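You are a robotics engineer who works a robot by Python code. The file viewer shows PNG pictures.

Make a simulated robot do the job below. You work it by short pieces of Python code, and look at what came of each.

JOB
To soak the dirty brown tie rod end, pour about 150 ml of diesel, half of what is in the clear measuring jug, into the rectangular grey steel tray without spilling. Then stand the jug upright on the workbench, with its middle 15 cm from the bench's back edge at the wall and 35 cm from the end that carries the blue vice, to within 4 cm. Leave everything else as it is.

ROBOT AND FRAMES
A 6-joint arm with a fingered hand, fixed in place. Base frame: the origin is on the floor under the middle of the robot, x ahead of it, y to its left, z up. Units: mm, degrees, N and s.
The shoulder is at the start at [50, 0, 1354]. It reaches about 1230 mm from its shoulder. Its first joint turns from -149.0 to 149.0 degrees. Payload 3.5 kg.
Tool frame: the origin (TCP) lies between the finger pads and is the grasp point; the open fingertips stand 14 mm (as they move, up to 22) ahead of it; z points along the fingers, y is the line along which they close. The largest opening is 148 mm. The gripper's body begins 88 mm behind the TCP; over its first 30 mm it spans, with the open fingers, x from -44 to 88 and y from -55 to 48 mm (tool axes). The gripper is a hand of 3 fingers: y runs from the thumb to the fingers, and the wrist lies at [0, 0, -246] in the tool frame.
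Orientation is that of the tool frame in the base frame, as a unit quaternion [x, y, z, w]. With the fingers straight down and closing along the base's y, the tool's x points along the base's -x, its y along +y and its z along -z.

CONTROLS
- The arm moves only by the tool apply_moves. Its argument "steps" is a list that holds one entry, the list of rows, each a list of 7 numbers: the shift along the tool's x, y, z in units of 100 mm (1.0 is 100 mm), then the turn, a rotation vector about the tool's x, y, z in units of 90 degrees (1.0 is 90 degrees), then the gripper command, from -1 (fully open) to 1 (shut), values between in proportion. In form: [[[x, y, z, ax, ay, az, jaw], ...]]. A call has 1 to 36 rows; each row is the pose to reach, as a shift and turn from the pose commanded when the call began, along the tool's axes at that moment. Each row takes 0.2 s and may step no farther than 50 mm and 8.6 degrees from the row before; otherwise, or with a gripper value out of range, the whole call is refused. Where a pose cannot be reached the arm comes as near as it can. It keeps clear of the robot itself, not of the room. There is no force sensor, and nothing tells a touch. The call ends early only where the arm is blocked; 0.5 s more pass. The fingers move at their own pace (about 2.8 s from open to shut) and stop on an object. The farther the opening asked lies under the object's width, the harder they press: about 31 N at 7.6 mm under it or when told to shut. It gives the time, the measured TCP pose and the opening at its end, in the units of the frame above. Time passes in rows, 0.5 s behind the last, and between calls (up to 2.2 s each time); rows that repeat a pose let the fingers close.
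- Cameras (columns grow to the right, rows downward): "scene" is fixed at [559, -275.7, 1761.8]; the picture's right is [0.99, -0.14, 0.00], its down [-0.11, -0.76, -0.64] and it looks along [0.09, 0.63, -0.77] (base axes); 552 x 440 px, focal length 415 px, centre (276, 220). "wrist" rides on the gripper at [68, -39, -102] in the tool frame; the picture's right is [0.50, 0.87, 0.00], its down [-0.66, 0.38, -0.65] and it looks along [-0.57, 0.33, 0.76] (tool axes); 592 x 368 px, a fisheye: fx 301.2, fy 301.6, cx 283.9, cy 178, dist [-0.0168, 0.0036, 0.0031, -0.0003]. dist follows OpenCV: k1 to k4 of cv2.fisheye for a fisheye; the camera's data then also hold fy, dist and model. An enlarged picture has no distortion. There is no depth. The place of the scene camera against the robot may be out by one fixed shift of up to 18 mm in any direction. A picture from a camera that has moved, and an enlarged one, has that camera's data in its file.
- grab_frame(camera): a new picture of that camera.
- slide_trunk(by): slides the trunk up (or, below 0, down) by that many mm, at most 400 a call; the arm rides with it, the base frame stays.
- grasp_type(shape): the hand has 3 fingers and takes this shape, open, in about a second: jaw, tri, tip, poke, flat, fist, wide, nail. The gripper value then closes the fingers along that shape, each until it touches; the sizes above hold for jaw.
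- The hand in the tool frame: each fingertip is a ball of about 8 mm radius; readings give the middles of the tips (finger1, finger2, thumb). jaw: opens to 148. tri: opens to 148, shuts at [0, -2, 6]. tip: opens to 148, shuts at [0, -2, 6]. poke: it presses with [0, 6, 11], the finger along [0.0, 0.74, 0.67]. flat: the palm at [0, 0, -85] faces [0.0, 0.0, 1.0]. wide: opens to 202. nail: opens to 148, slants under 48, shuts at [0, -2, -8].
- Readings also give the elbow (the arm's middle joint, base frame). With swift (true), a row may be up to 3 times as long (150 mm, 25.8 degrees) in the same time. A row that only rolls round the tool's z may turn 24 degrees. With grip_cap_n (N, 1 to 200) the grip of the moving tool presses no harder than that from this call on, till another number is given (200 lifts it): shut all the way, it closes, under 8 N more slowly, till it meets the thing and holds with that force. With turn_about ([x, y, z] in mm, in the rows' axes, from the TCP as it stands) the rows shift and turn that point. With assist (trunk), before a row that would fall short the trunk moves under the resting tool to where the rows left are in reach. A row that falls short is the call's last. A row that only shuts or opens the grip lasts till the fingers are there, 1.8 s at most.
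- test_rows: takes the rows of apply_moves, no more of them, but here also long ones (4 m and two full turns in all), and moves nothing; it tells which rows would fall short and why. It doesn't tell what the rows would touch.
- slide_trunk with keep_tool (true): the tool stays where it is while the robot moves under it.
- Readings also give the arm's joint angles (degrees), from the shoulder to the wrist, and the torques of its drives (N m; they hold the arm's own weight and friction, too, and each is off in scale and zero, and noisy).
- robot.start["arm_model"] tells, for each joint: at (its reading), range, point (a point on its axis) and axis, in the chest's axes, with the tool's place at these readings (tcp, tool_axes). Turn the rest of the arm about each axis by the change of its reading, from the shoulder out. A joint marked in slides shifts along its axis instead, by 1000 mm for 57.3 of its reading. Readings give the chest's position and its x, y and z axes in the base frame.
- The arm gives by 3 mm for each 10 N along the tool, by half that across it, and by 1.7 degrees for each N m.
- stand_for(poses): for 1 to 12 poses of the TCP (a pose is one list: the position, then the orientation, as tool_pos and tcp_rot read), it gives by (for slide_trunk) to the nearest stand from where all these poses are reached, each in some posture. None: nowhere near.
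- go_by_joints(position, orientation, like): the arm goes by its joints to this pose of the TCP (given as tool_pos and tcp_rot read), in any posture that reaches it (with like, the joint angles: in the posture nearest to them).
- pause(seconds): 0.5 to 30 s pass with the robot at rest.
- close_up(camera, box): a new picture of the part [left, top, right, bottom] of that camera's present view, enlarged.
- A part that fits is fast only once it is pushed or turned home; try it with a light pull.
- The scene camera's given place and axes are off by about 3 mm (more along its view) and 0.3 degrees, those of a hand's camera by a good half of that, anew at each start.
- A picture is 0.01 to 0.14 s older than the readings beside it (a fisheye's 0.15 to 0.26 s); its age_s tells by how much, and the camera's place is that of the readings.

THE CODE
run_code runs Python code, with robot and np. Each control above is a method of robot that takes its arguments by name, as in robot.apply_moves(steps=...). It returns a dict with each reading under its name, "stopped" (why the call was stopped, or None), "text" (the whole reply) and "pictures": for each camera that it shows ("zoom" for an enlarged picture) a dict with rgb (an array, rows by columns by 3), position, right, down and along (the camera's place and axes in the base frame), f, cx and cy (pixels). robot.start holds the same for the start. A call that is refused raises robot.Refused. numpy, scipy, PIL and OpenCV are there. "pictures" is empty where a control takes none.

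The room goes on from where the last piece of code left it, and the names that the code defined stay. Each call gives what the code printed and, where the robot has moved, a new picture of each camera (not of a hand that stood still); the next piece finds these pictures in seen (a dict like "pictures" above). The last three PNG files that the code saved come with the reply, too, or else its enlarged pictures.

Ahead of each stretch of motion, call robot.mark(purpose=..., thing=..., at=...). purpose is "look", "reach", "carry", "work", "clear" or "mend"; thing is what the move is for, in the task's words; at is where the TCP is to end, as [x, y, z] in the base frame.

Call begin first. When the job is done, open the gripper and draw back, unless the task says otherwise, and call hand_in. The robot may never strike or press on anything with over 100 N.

Request:
begin()

```text
The code runs in /workdir/runs/start0.
time: 0.0
tool_pos: [661.6, 28.4, 1107.9]
tcp_rot: [0.0, 1.0, 0.0, 0.0]
opening: 148.0
shape: jaw
fingertips: [[71.1, 41.2, 5.4], [-71.6, 41.3, 6.1], [0.0, -81.9, 6.4]]
joint angles: [-2.7, 0.0, 5.3, 4.6, 0.0, -90.0, -87.3]
joint torques: [-0.2, -0.05, -0.03, -0.06, -0.02, -0.03, 0.01]
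elbow: [564.1, 26.2, 1353.6]
trunk travel left (down, up): [-869.0, 101.0]
chest position: [-0.5, 0.1, 1353.3]
chest axes: [[1.0, -0.0002, 0.0], [0.0002, 1.0, -0.0001], [0.0, 0.0001, 1.0]]
at 0 s; pictures: scene, wrist
```

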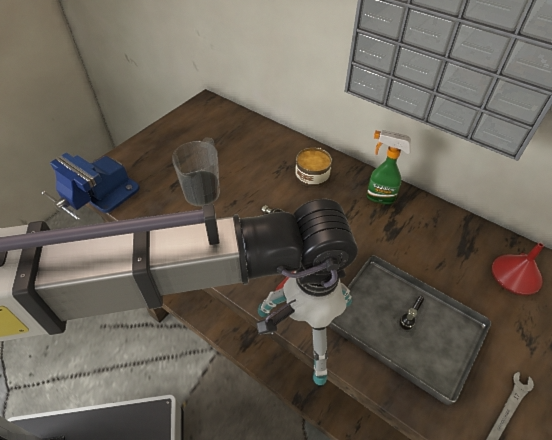

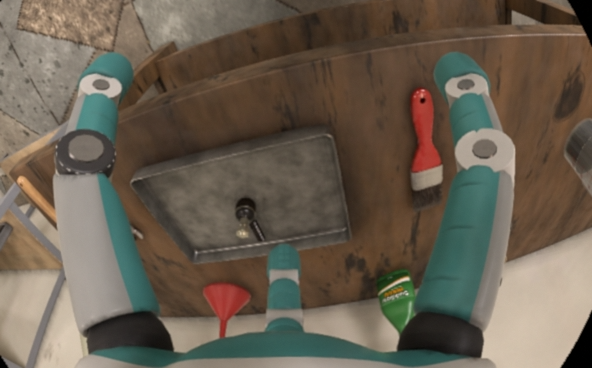

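```python
import json
from PIL import Image
s=robot.start
for k,v in s.items():
    if k!='pictures': print(k, v)
for c,p in s['pictures'].items():
    print(c,{k:(v if k!='rgb' else v.shape) for k,v in p.items()})
a=robot.close_up(camera='scene',box=[150,120,250,220]); print(a['text'])
Image.fromarray(a['pictures']['zoom']['rgb']).save('z1.png')
print({k:(v if k!='rgb' else v.shape) for k,v in a['pictures']['zoom'].items()})
Image.fromarray(s['pictures']['scene']['rgb']).resize((1656,1320),Image.LANCZOS).save('s0.png')
Image.fromarray(s['pictures']['wrist']['rgb']).resize((1776,1104),Image.LANCZOS).save('w0.png')
```

```text
stopped None
text time: 0.0
tool_pos: [661.6, 28.4, 1107.9]
tcp_rot: [0.0, 1.0, 0.0, 0.0]
opening: 148.0
shape: jaw
fingertips: [[71.1, 41.2, 5.4], [-71.6, 41.3, 6.1], [0.0, -81.9, 6.4]]
joint angles: [-2.7, 0.0, 5.3, 4.6, 0.0, -90.0, -87.3]
joint torques: [-0.2, -0.05, -0.03, -0.06, -0.02, -0.03, 0.01]
elbow: [564.1, 26.2, 1353.6]
trunk travel left (down, up): [-869.0, 101.0]
chest position: [-0.5, 0.1, 1353.3]
chest axes: [[1.0, -0.0002, 0.0], [0.0002, 1.0, -0.0001], [0.0, 0.0001, 1.0]]
time 0.0
tool_pos [661.6, 28.4, 1107.9]
tcp_rot [0.0, 1.0, 0.0, 0.0]
opening 148.0
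shape jaw
fingertips [[71.1, 41.2, 5.4], [-71.6, 41.3, 6.1], [0.0, -81.9, 6.4]]
joint angles [-2.7, 0.0, 5.3, 4.6, 0.0, -90.0, -87.3]
joint torques [-0.2, -0.05, -0.03, -0.06, -0.02, -0.03, 0.01]
elbow [564.1, 26.2, 1353.6]
trunk travel left (down, up) [-869.0, 101.0]
chest position [-0.5, 0.1, 1353.3]
chest axes [[1.0, -0.0002, 0.0], [0.0002, 1.0, -0.0001], [0.0, 0.0001, 1.0]]
arm_model {'at': [-2.67, 0.0, 5.26, 4.61, -0.01, -90.0, -87.32], 'range': [[-147.0, 147.0], [0.0, 0.0], [0.0, 16.0], [0.0, 16.0], [-164.0, 164.0], [-115.0, 115.0], [-172.0, 172.0]], 'point': [[50.0, -0.1, -109.9], [50.0, -0.1, 0.1], [461.3, 19.1, 0.1], [561.7, 23.8, 0.1], [561.7, 23.8, 0.1], [661.6, 28.4, 0.1], [661.6, 28.4, -64.9]], 'axis': [[0.0, 0.0001, -1.0], [0.0, 0.0, 0.0], [0.9989, 0.0466, 0.0], [0.9989, 0.0466, 0.0], [0.9989, 0.0466, 0.0], [0.0466, -0.9989, 0.0], [0.0, 0.0, -1.0]], 'slides': [False, False, True, True, False, False, False], 'tcp': [661.6, 28.4, -245.6], 'tool_axes': [[-1.0, 0.0002, 0.0], [0.0002, 1.0, 0.0], [0.0, 0.0, -1.0]]}
scene {'position': array([ 559. , -275.7, 1761.8]), 'right': array([ 0.9905, -0.1377,  0.    ]), 'down': array([-0.106 , -0.7623, -0.6385]), 'along': array([ 0.0879,  0.6325, -0.7696]), 'f': 415.1, 'cx': 276.0, 'cy': 220.0, 'age_s': 0.112, 'rgb': (440, 552, 3)}
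wrist {'position': array([ 595.2,  -10.5, 1211.2]), 'right': array([-4.995e-01,  8.663e-01, -3.000e-04]), 'down': array([0.6553, 0.378 , 0.654 ]), 'along': array([ 0.5667,  0.3265, -0.7565]), 'f': 301.2, 'cx': 283.9, 'cy': 178.0, 'fy': 301.6, 'dist': array([-0.0168,  0.0036,  0.0031, -0.0003]), 'model': 'fisheye', 'age_s': 0.218, 'rgb': (368, 592, 3)}
4.40 times; it has an f, cx and cy of its own
{'position': array([ 559. , -275.7, 1761.8]), 'right': array([ 0.9905, -0.1377,  0.    ]), 'down': array([-0.106 , -0.7623, -0.6385]), 'along': array([ 0.0879,  0.6325, -0.7696]), 'f': 1826.4, 'cx': 610.4, 'cy': 440.0, 'age_s': 0.112, 'rgb': (440, 552, 3)}
at 0 s; pictures: z1.png, s0.png, w0.png
```

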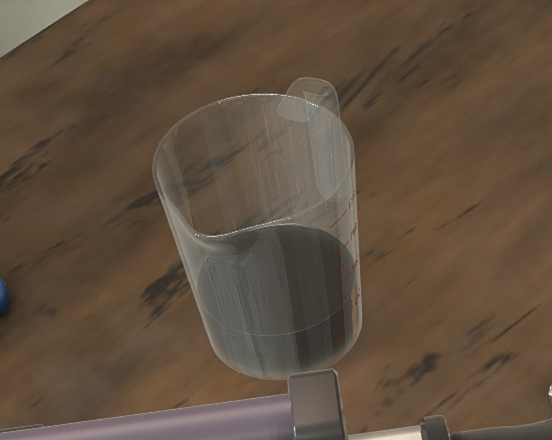

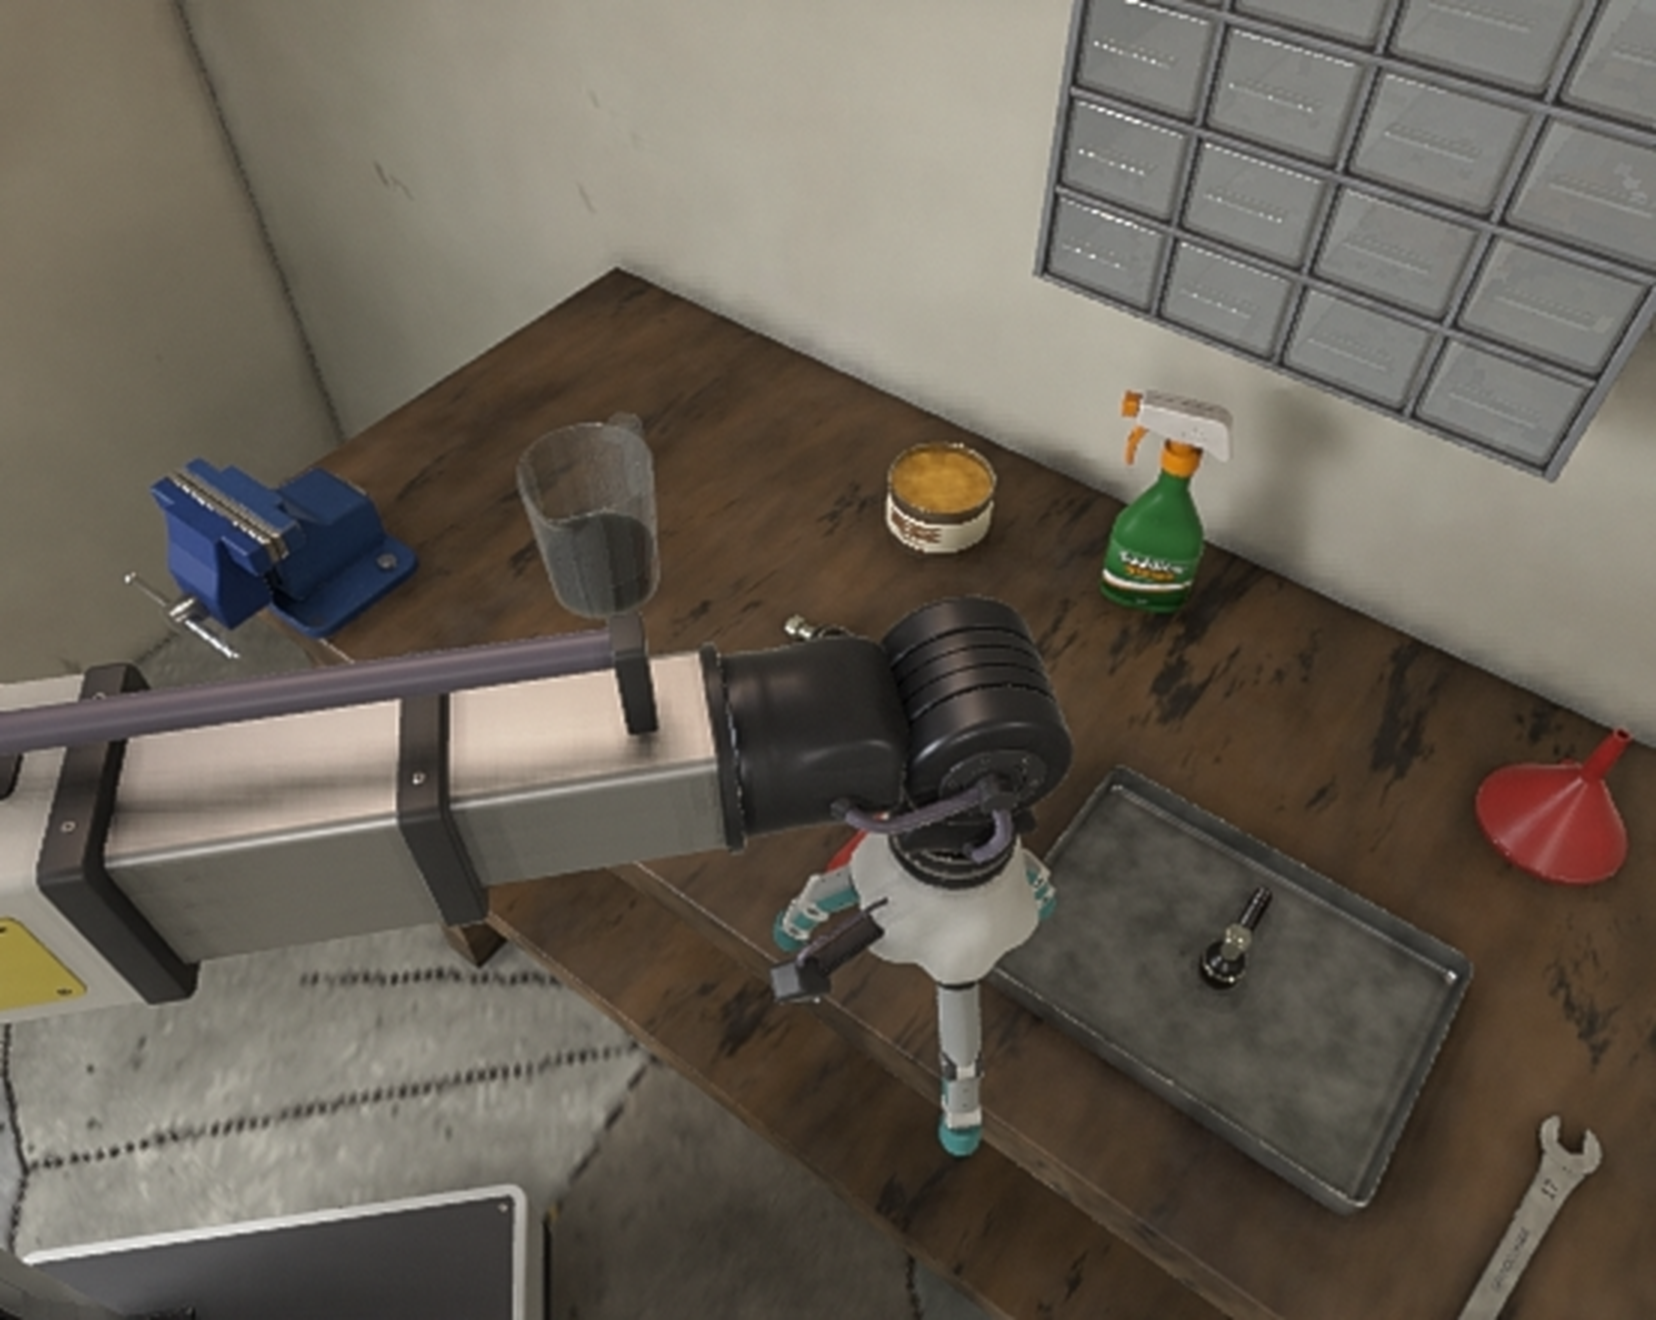

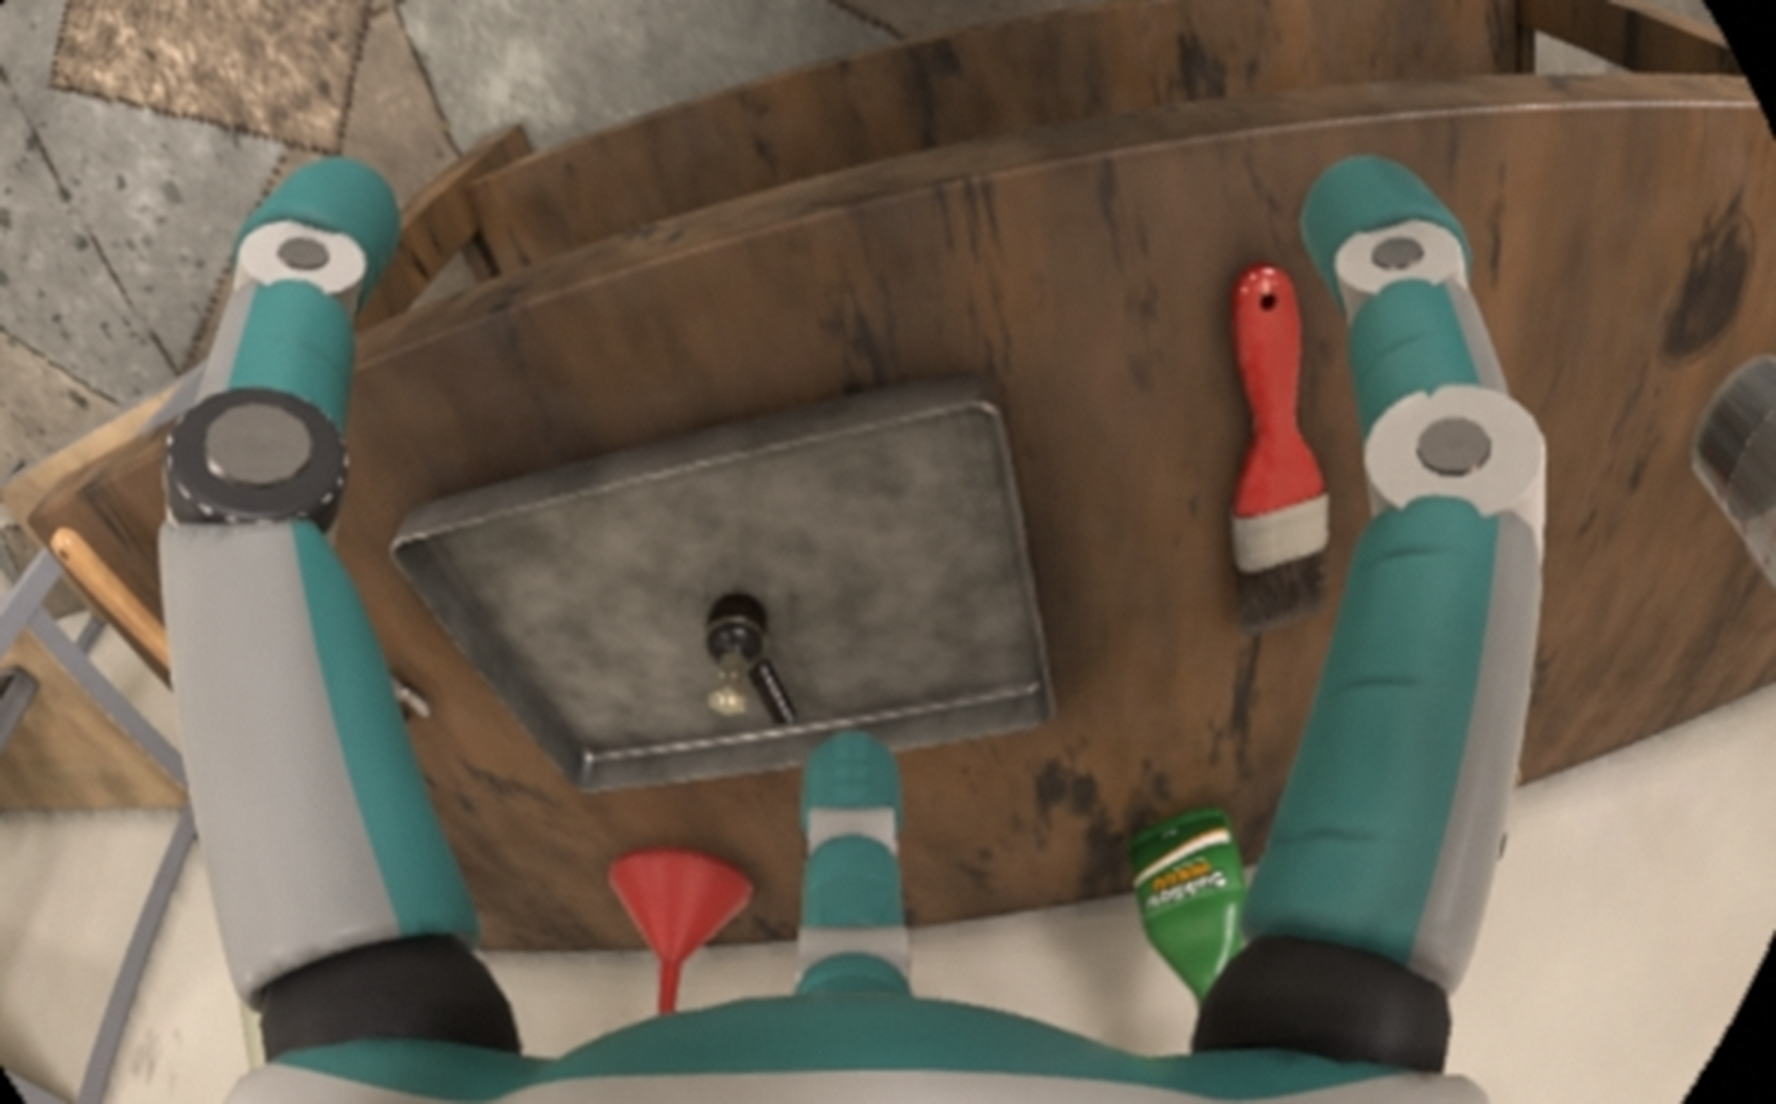

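```python
import cv2
from scipy.spatial.transform import Rotation as Rot
def zoom(cam,box,name=None,scale=2):
    a=robot.close_up(camera=cam,box=box); p=a['pictures']['zoom']
    if name:
        im=Image.fromarray(p['rgb']); im.resize((im.width*scale,im.height*scale),Image.LANCZOS).save(name)
    return p
def ray(p,u,v):
    if p.get('model')=='fisheye':
        K=np.array([[p['f'],0,p['cx']],[0,p['fy'],p['cy']],[0,0,1.]])
        xd=(u-p['cx'])/p['f']; yd=(v-p['cy'])/p['fy']; td=np.hypot(xd,yd); t=td; k=p['dist']
        for _ in range(20):
            t=td/(1+k[0]*t**2+k[1]*t**4+k[2]*t**6+k[3]*t**8)
        d=np.array([np.sin(t)*xd/td,np.sin(t)*yd/td,np.cos(t)])
    else:
        d=np.array([(u-p['cx'])/p['f'],(v-p['cy'])/p.get('fy',p['f']),1.])
    w=d[0]*np.array(p['right'])+d[1]*np.array(p['down'])+d[2]*np.array(p['along'])
    return np.array(p['position'],float), w/np.linalg.norm(w)
def proj(p,X):
    X=np.atleast_2d(np.array(X,float))-np.array(p['position'])
    x=X@np.array(p['right']);y=X@np.array(p['down']);z=X@np.array(p['along'])
    if p.get('model')=='fisheye':
        r=np.hypot(x,y); t=np.arctan2(r,z); k=p['dist']
        td=t*(1+k[0]*t**2+k[1]*t**4+k[2]*t**6+k[3]*t**8)
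        return np.c_[p['cx']+p['f']*td*x/r,p['cy']+p['fy']*td*y/r]
    return np.c_[p['cx']+p['f']*x/z,p['cy']+p.get('fy',p['f'])*y/z]
def onz(p,u,v,z):
    o,d=ray(p,u,v); return o+d*(z-o[2])/d[2]
def tri(*rays):
    A=np.zeros((3,3));b=np.zeros(3)
    for o,d in rays:
        M=np.eye(3)-np.outer(d,d);A+=M;b+=M@o
    X=np.linalg.solve(A,b)
    return X,[np.linalg.norm(np.cross(X-o,d)) for o,d in rays]
S0=s['pictures']['scene'];W0=s['pictures']['wrist']
zt=zoom('scene',[320,240,510,410],'zt.png')
zw=zoom('wrist',[110,100,370,280],'zw.png')
zj=zoom('scene',[160,132,236,210],'zj.png')
for z in (zt,zw,zj): print({k:(v if k!='rgb' else v.shape) for k,v in z.items()})
```

```text
{'position': array([ 559. , -275.7, 1761.8]), 'right': array([ 0.9905, -0.1377,  0.    ]), 'down': array([-0.106 , -0.7623, -0.6385]), 'along': array([ 0.0879,  0.6325, -0.7696]), 'f': 1074.3, 'cx': -83.8, 'cy': -51.8, 'age_s': 0.112, 'rgb': (440, 552, 3)}
{'position': array([ 595.2,  -10.5, 1211.2]), 'right': array([-4.995e-01,  8.663e-01, -3.000e-04]), 'down': array([0.6553, 0.378 , 0.654 ]), 'along': array([ 0.5667,  0.3265, -0.7565]), 'f': 594.5, 'cx': 409.1, 'cy': 265.7, 'age_s': 0.218, 'rgb': (592, 592, 3)}
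{'position': array([ 559. , -275.7, 1761.8]), 'right': array([ 0.9905, -0.1377,  0.    ]), 'down': array([-0.106 , -0.7623, -0.6385]), 'along': array([ 0.0879,  0.6325, -0.7696]), 'f': 2341.5, 'cx': 716.0, 'cy': 496.4, 'age_s': 0.112, 'rgb': (440, 552, 3)}
at 0 s; pictures: zt.png, zw.png, zj.png
```

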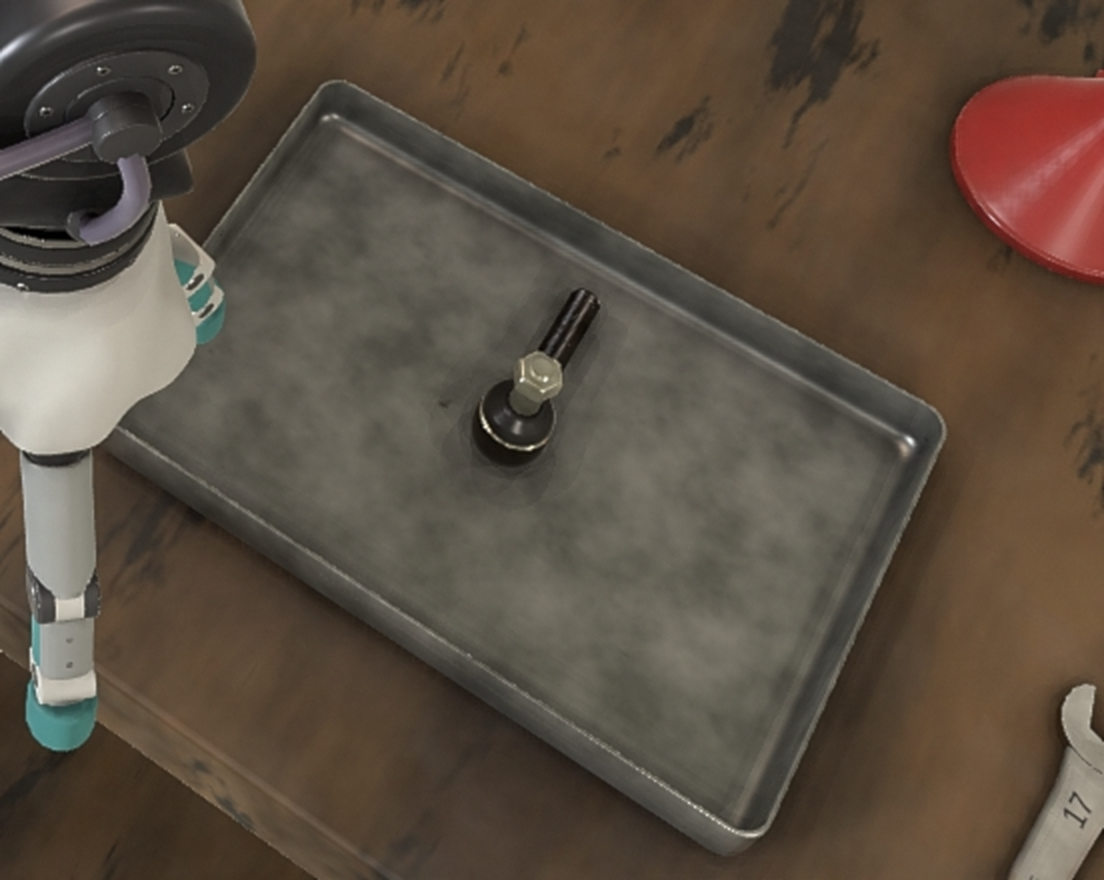

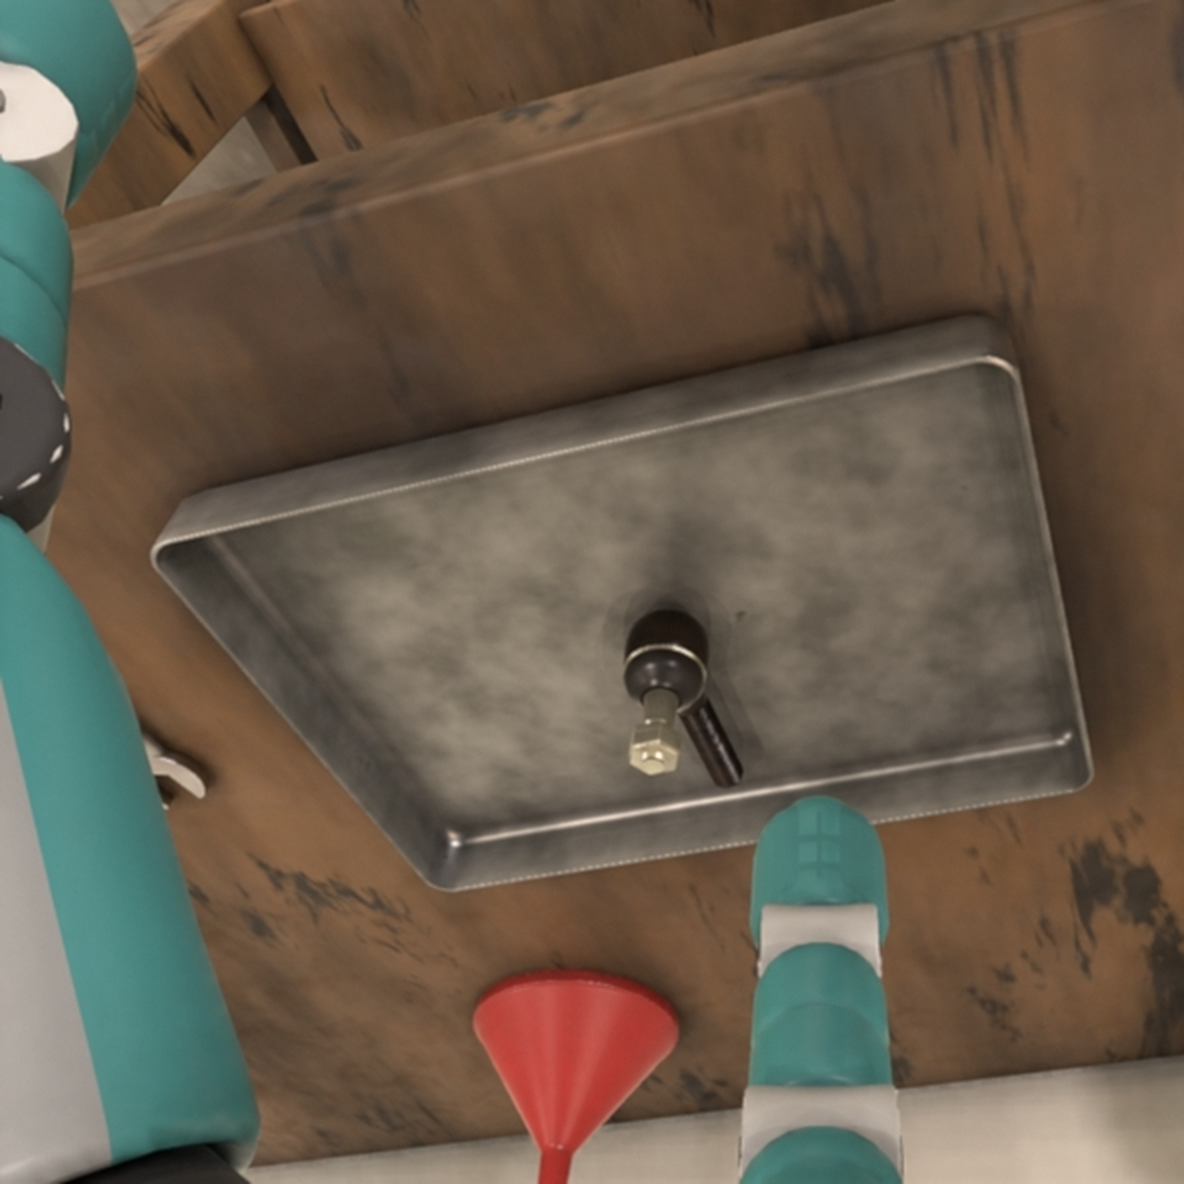

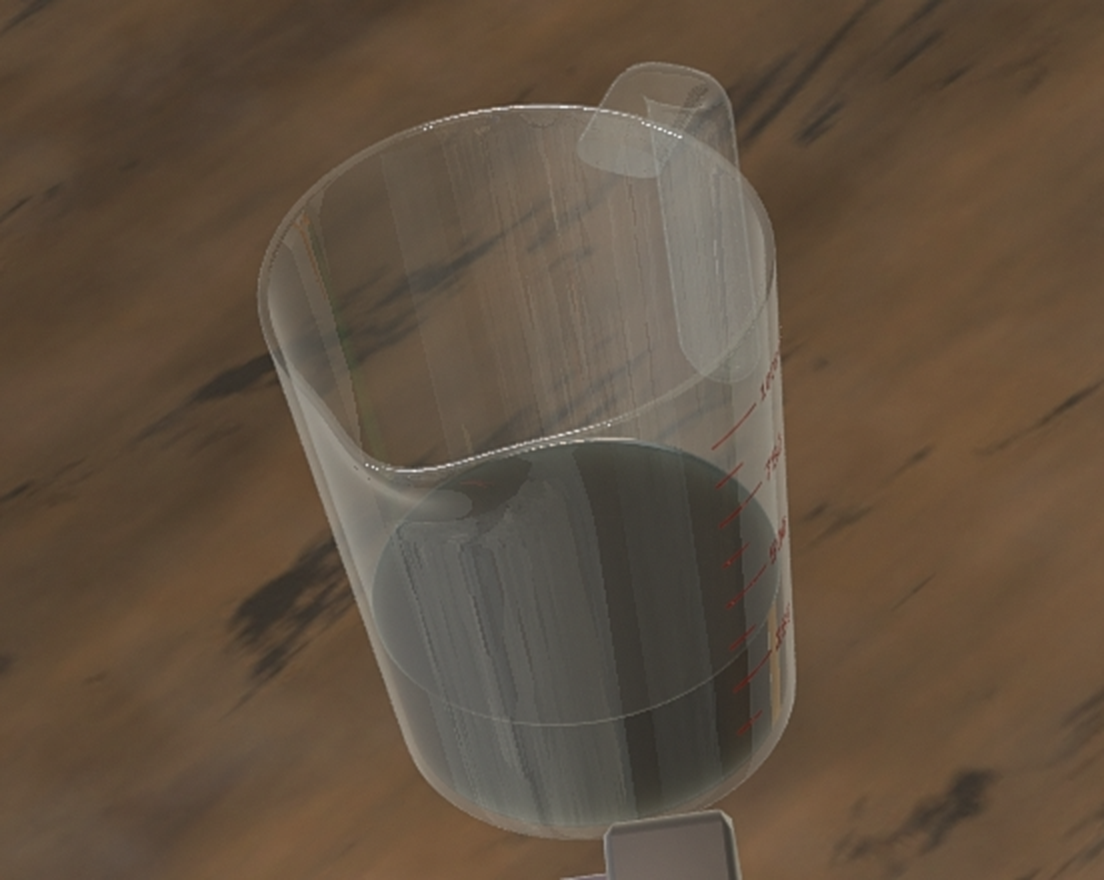

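```python
pairs={'BL':((332,82),(1088,783)),'BR':((942,420),(440,888)),'FR':((757,836),(155,552)),'nut':((539,370),(654,757)),'spot':((443,403),(740,615)),'rodend':((586,292),(731,779))}
for k,(a,b) in pairs.items():
    X,e=tri(ray(zt,a[0]/2,a[1]/2),ray(zw,b[0]/2,b[1]/2)); print(k,X.round(1),np.round(e,1))
tips=np.array([[590.5,69.6,1102.5],[733.2,69.7,1101.8],[661.6,-53.5,1101.5]])
print(proj(zt,tips)*2, proj(S0,tips)*3)
zh=zoom('scene',[245,270,365,390],'zh.png'); print(proj(zh,tips)*2)
zv=zoom('scene',[30,70,250,240],'zv.png')
zw2=zoom('wrist',[470,20,592,220],'zw2.png')
print({k:(v if k!='rgb' else v.shape) for k,v in zw2.items()})
```

```text
BL [873.7 271.3 920.5] [1.5 1.5]
BR [1088.7   74.2  909.6] [3.7 3.7]
FR [944.6 -75.6 903.8] [4.4 4.4]
nut [907.7 101.4 949.9] [2.9 2.9]
spot [886.3 120.1 889.3] [3.3 3.3]
rodend [961.9 156.6 902.9] [2.4 2.4]
[[-215.80864325  351.7420729 ]
 [ 194.45290304  300.92835125]
 [  64.42871839  684.79609219]] [[ 800.05891118  923.91021287]
 [1037.84105006  894.45925524]
 [ 962.48076096 1116.94389537]]
[[271.10105647 278.49972535]
 [852.33355528 206.51007223]
 [668.12354965 750.34950415]]
{'position': array([ 595.2,  -10.5, 1211.2]), 'right': array([-4.995e-01,  8.663e-01, -3.000e-04]), 'down': array([0.6553, 0.378 , 0.654 ]), 'along': array([ 0.5667,  0.3265, -0.7565]), 'f': 249.2, 'cx': 57.5, 'cy': 534.1, 'age_s': 0.218, 'rgb': (592, 592, 3)}
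at 0 s; pictures: zh.png, zv.png, zw2.png
```

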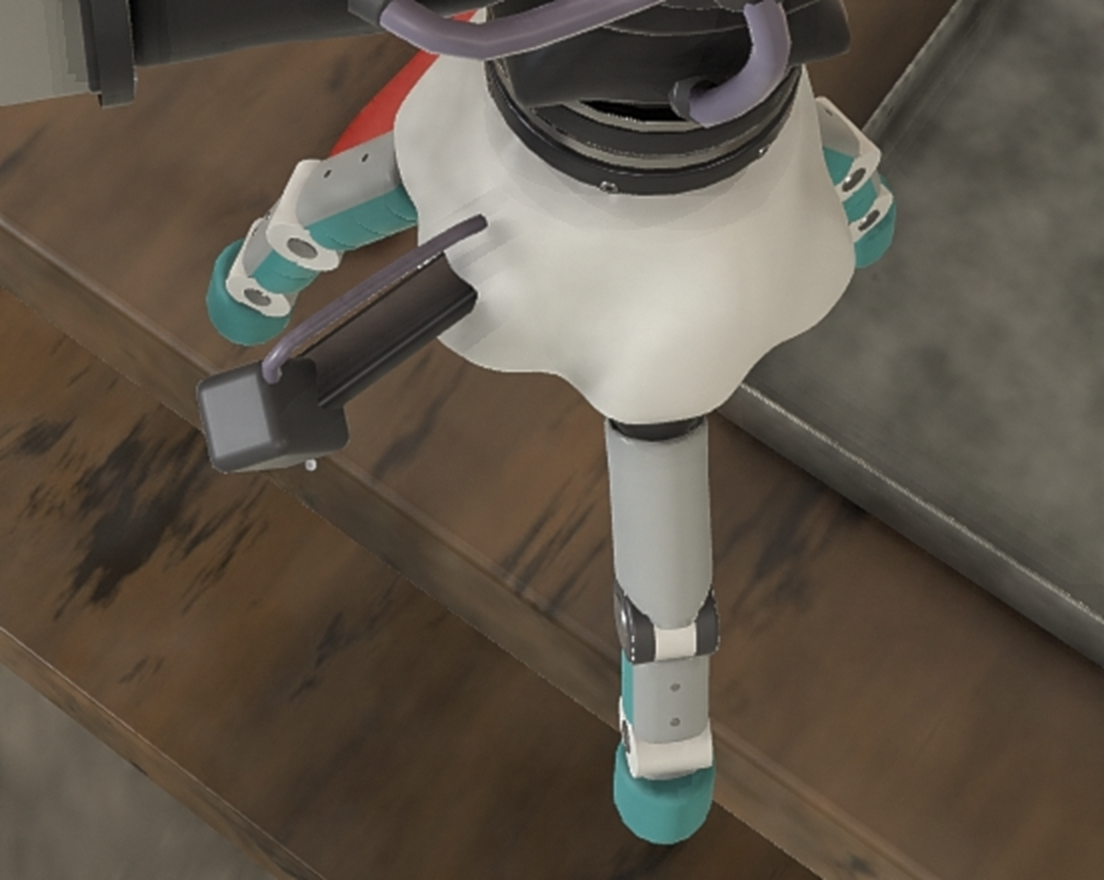

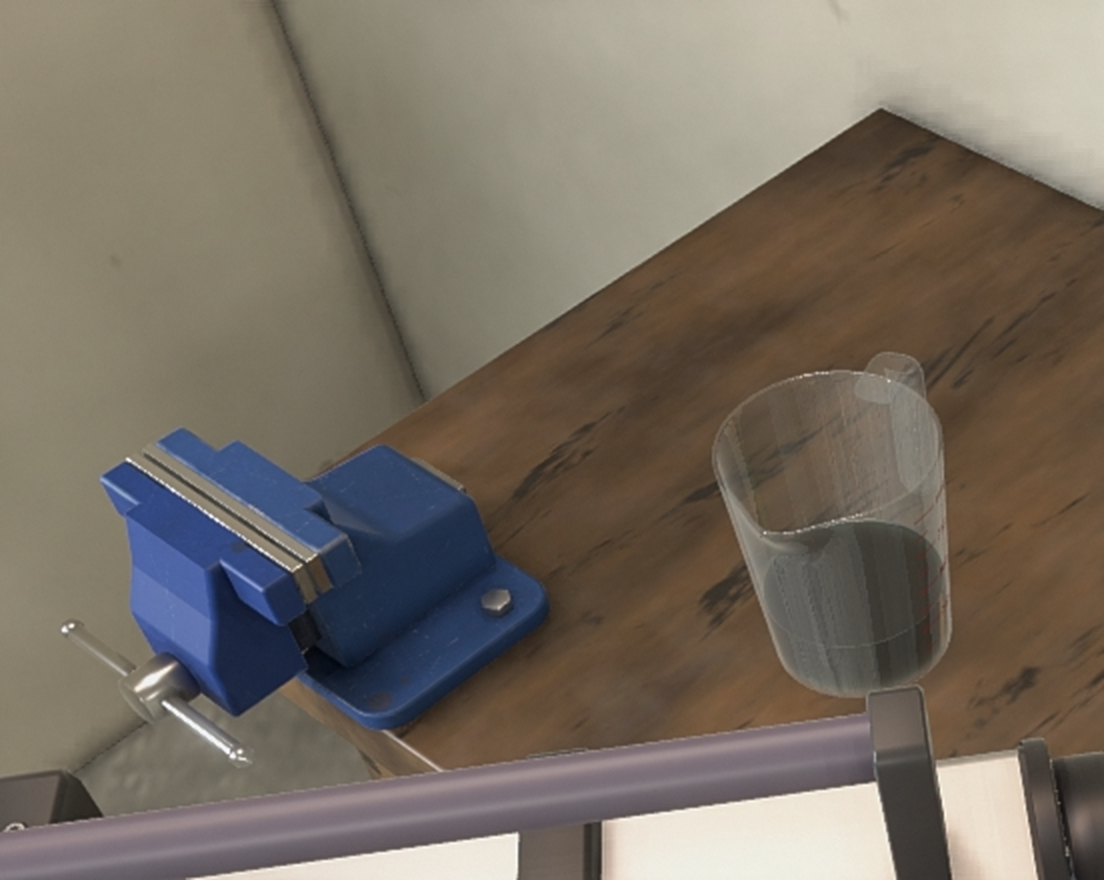

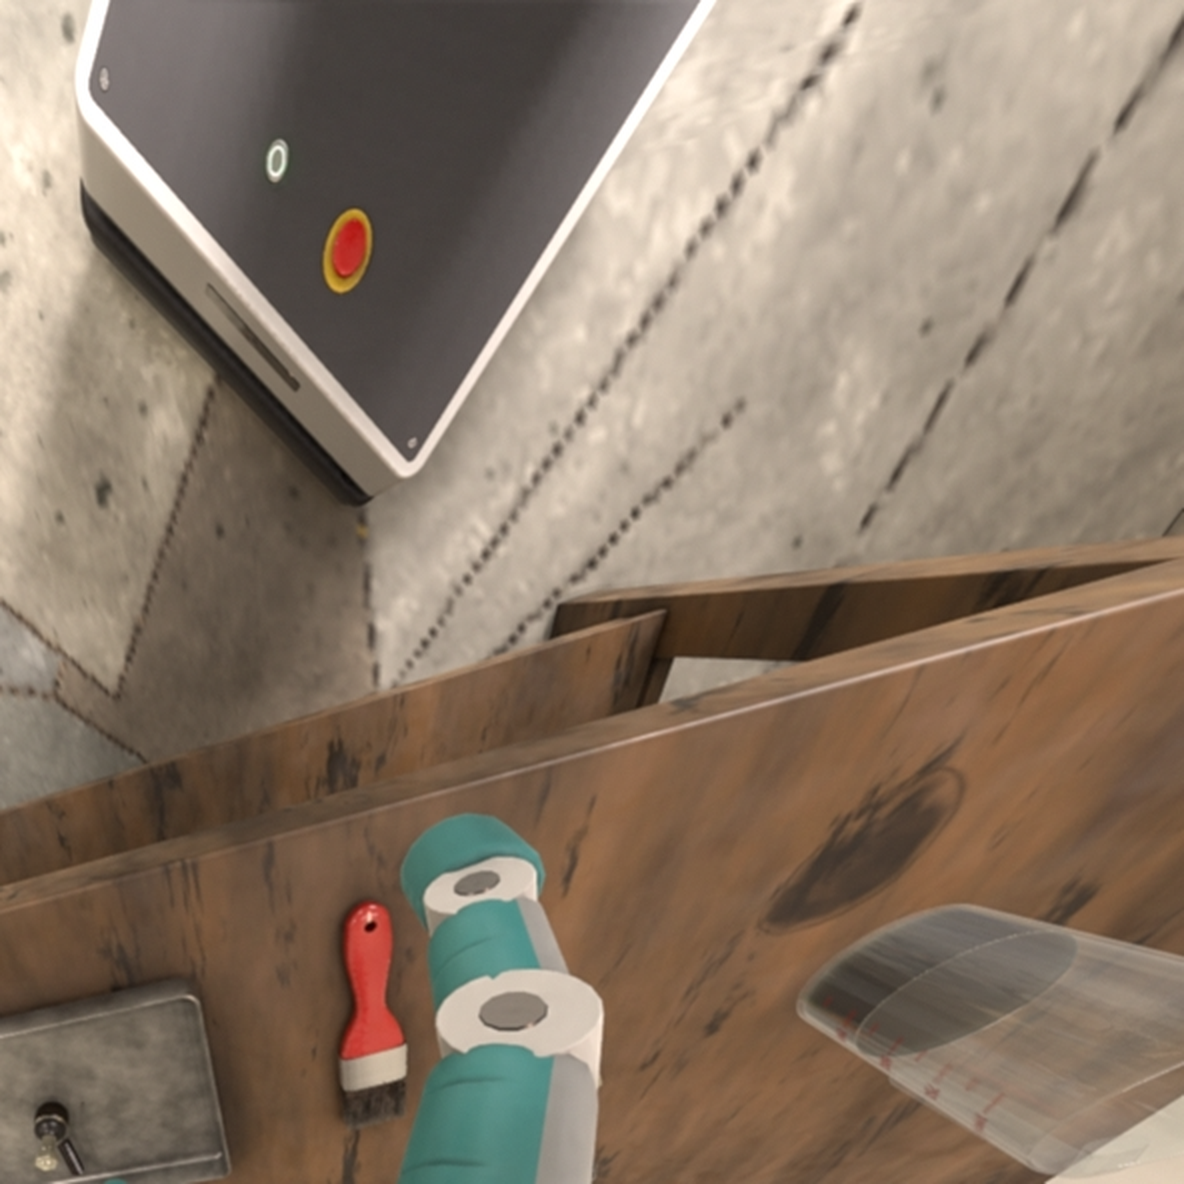

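```python
zw3=zoom('wrist',[550,110,592,230],'zw3.png')
print({k:(v if k!='rgb' else v.shape) for k,v in zw3.items()})
zw4=zoom('wrist',[300,200,420,320],'zw4.png')
print({k:(v if k!='rgb' else v.shape) for k,v in zw4.items()})
zs4=zoom('scene',[360,170,500,290],'zs4.png')
```

```text
{'position': array([ 595.2,  -10.5, 1211.2]), 'right': array([-4.995e-01,  8.663e-01, -3.000e-04]), 'down': array([0.6553, 0.378 , 0.654 ]), 'along': array([ 0.5667,  0.3265, -0.7565]), 'f': 881.6, 'cx': -1016.2, 'cy': 337.4, 'age_s': 0.218, 'rgb': (592, 592, 3)}
{'position': array([ 595.2,  -10.5, 1211.2]), 'right': array([-4.995e-01,  8.663e-01, -3.000e-04]), 'down': array([0.6553, 0.378 , 0.654 ]), 'along': array([ 0.5667,  0.3265, -0.7565]), 'f': 1225.7, 'cx': -64.3, 'cy': -90.0, 'age_s': 0.218, 'rgb': (592, 592, 3)}
at 0 s; pictures: zw3.png, zw4.png, zs4.png
```

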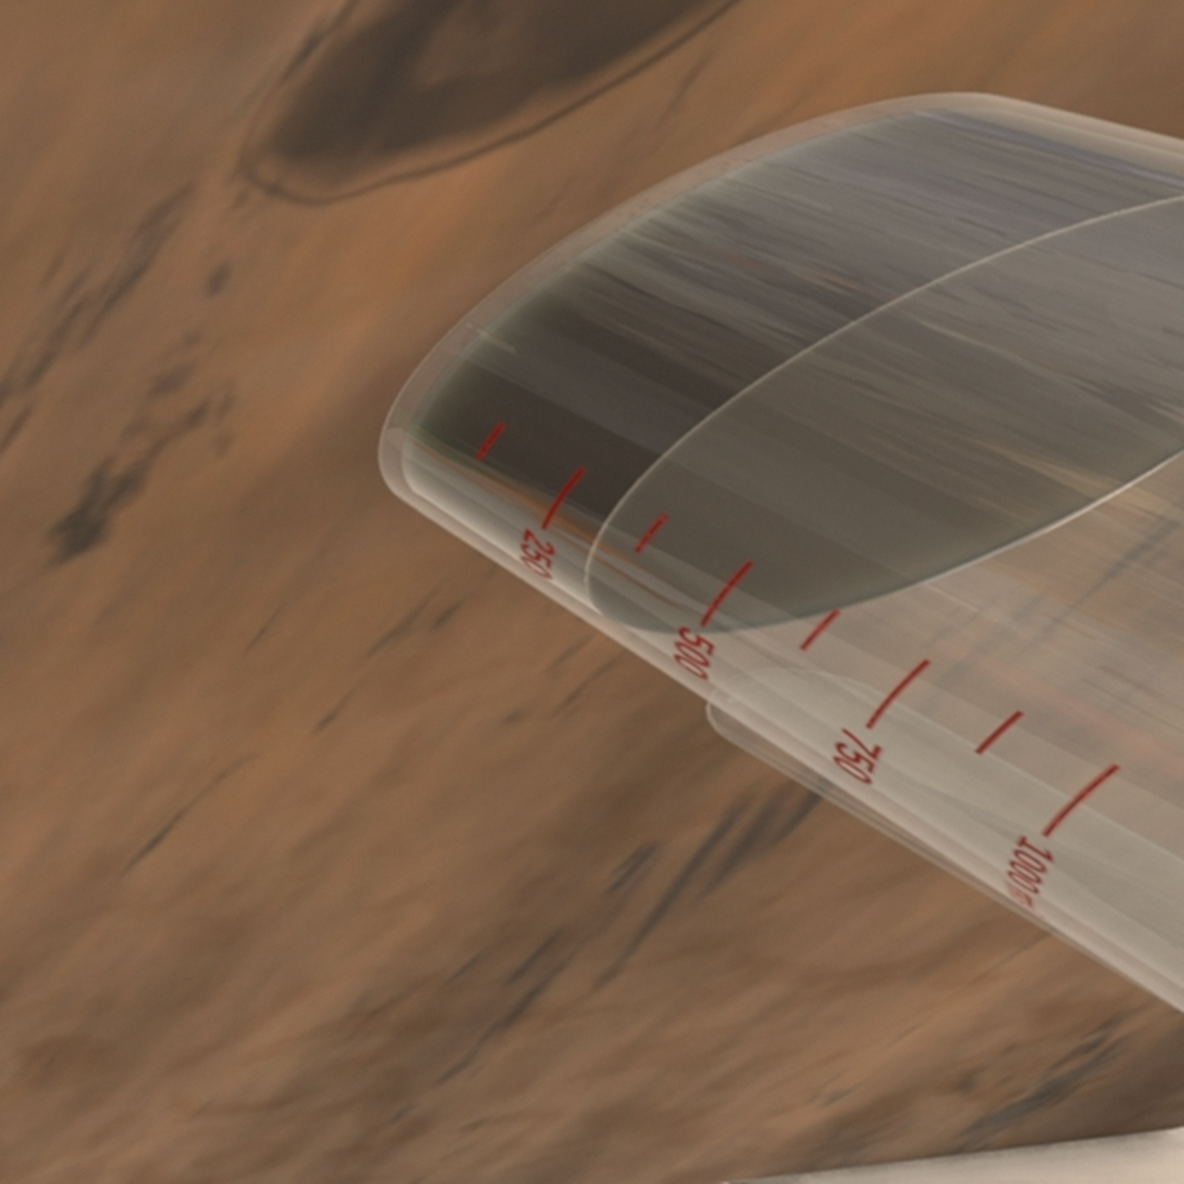

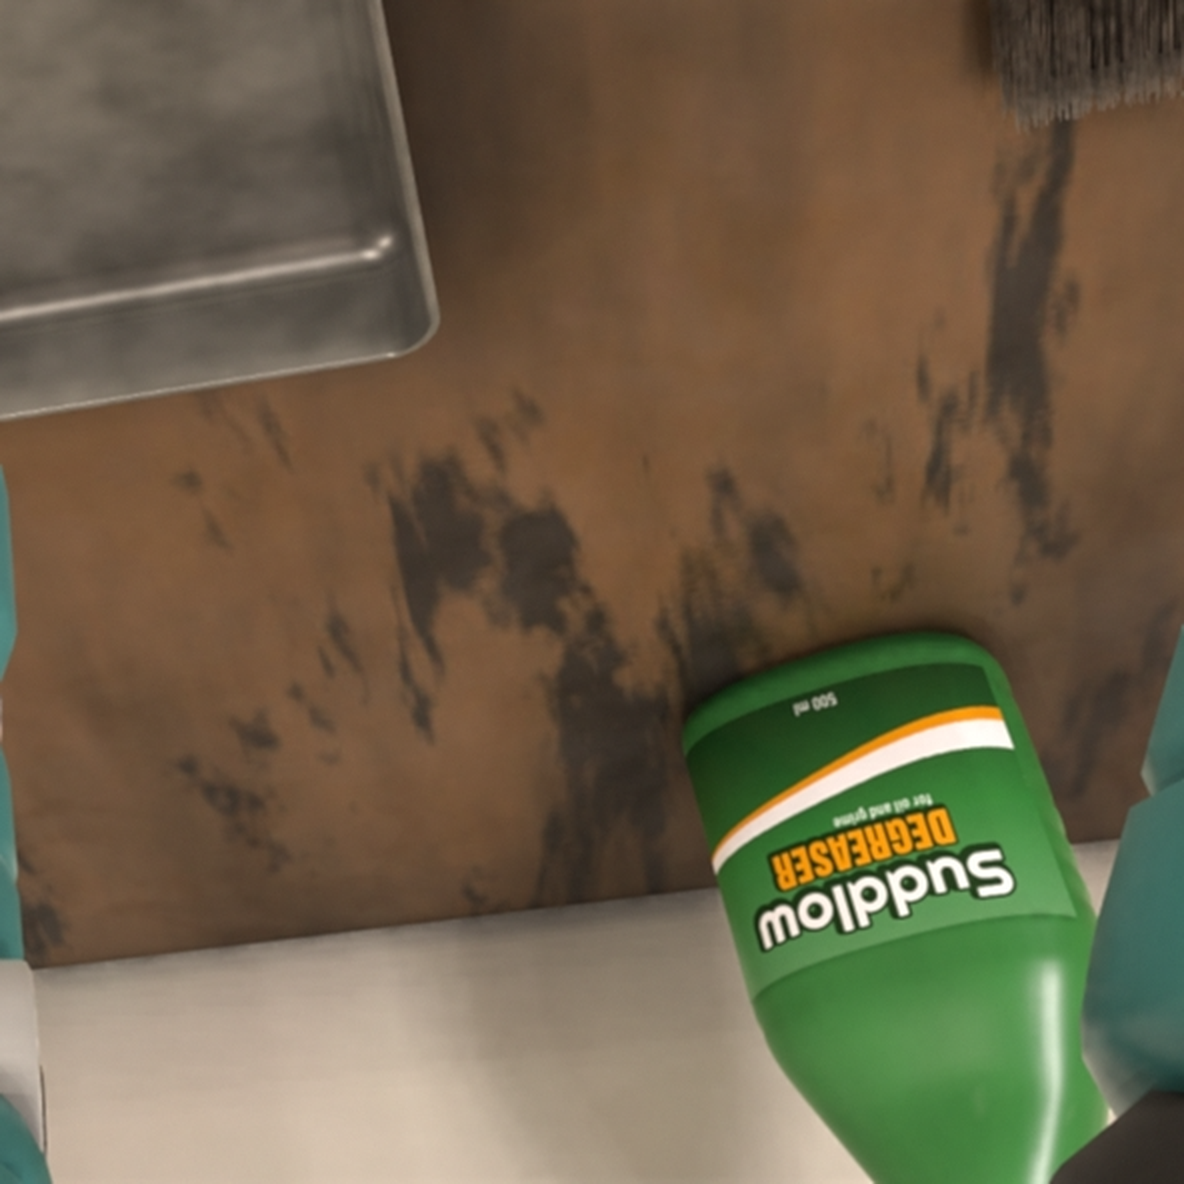

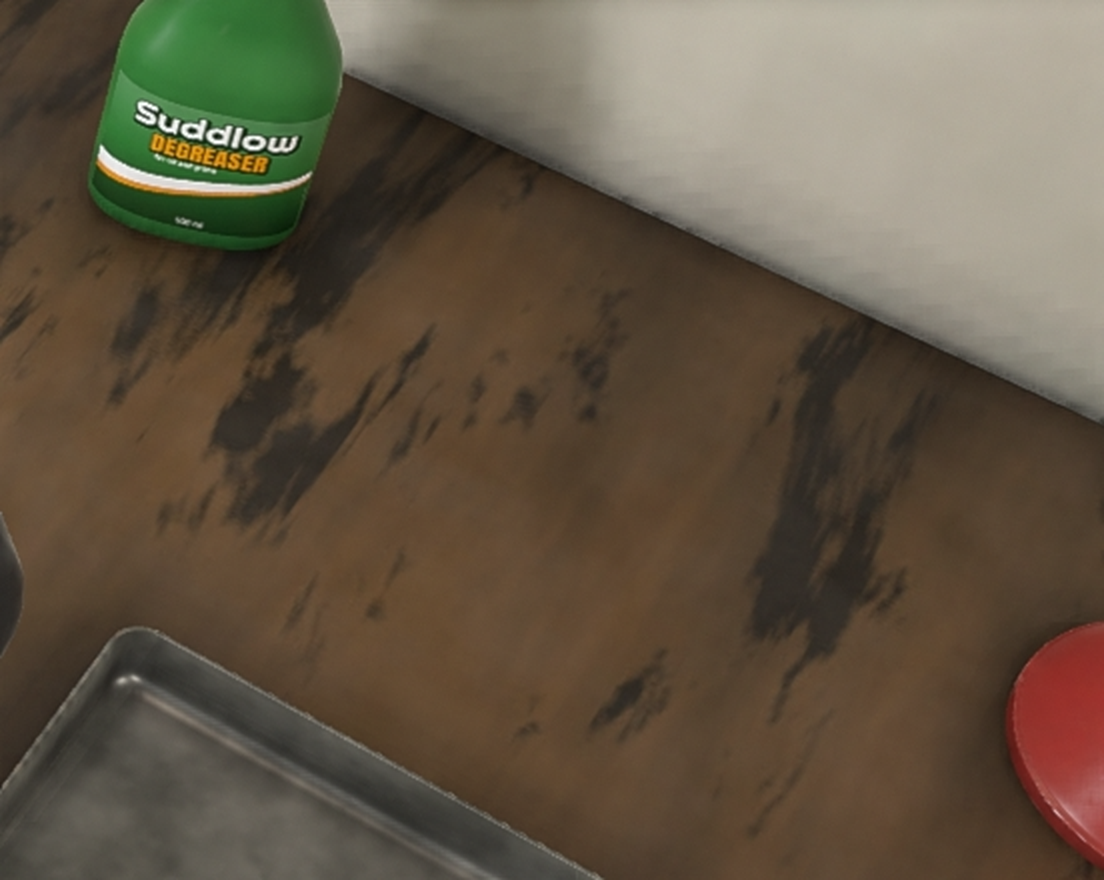

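```python
def tiles(cam,boxes):
    out=[]
    for b in boxes:
        try: out.append(zoom(cam,b))
        except Exception as e: print(b,e)
    return out
ST=tiles('scene',[[x,y,x+138,y+110] for x in (0,138,276,414) for y in (60,160,250,330)])
WT=tiles('wrist',[[x,y,x+110,y+110] for x in (40,140,240,340,420,482) for y in (20,120,220)])
def rect(ts,z,x0,x1,y0,y1,res=1.0,fix=None):
    xs=np.arange(x0,x1,res);ys=np.arange(y1,y0,-res)
    X,Y=np.meshgrid(xs,ys);P=np.c_[X.ravel(),Y.ravel(),np.full(X.size,z)]
    out=np.zeros(X.shape+(3,),np.uint8);best=np.zeros(X.shape)
    for p in ts:
        if fix: p=fix(p)
        uv=proj(p,P).reshape(X.shape+(2,)).astype(np.float32)
        dep=((P-p['position'])@p['along']).reshape(X.shape)
        h,w=p['rgb'].shape[:2]
        m=(uv[...,0]>1)&(uv[...,0]<w-2)&(uv[...,1]>1)&(uv[...,1]<h-2)&(dep>0)
        sc=m*p['f']
        im=cv2.remap(p['rgb'],uv[...,0]-0.5,uv[...,1]-0.5,cv2.INTER_LINEAR)
        k=sc>best; out[k]=im[k]; best[k]=sc[k]
    return out
A=rect(ST,885,100,1400,-300,1100);B=rect(WT,885,100,1400,-300,1100)
Image.fromarray(A).save('A.png');Image.fromarray(B).save('B.png')
```

```text
at 0 s; pictures: A.png, B.png
```

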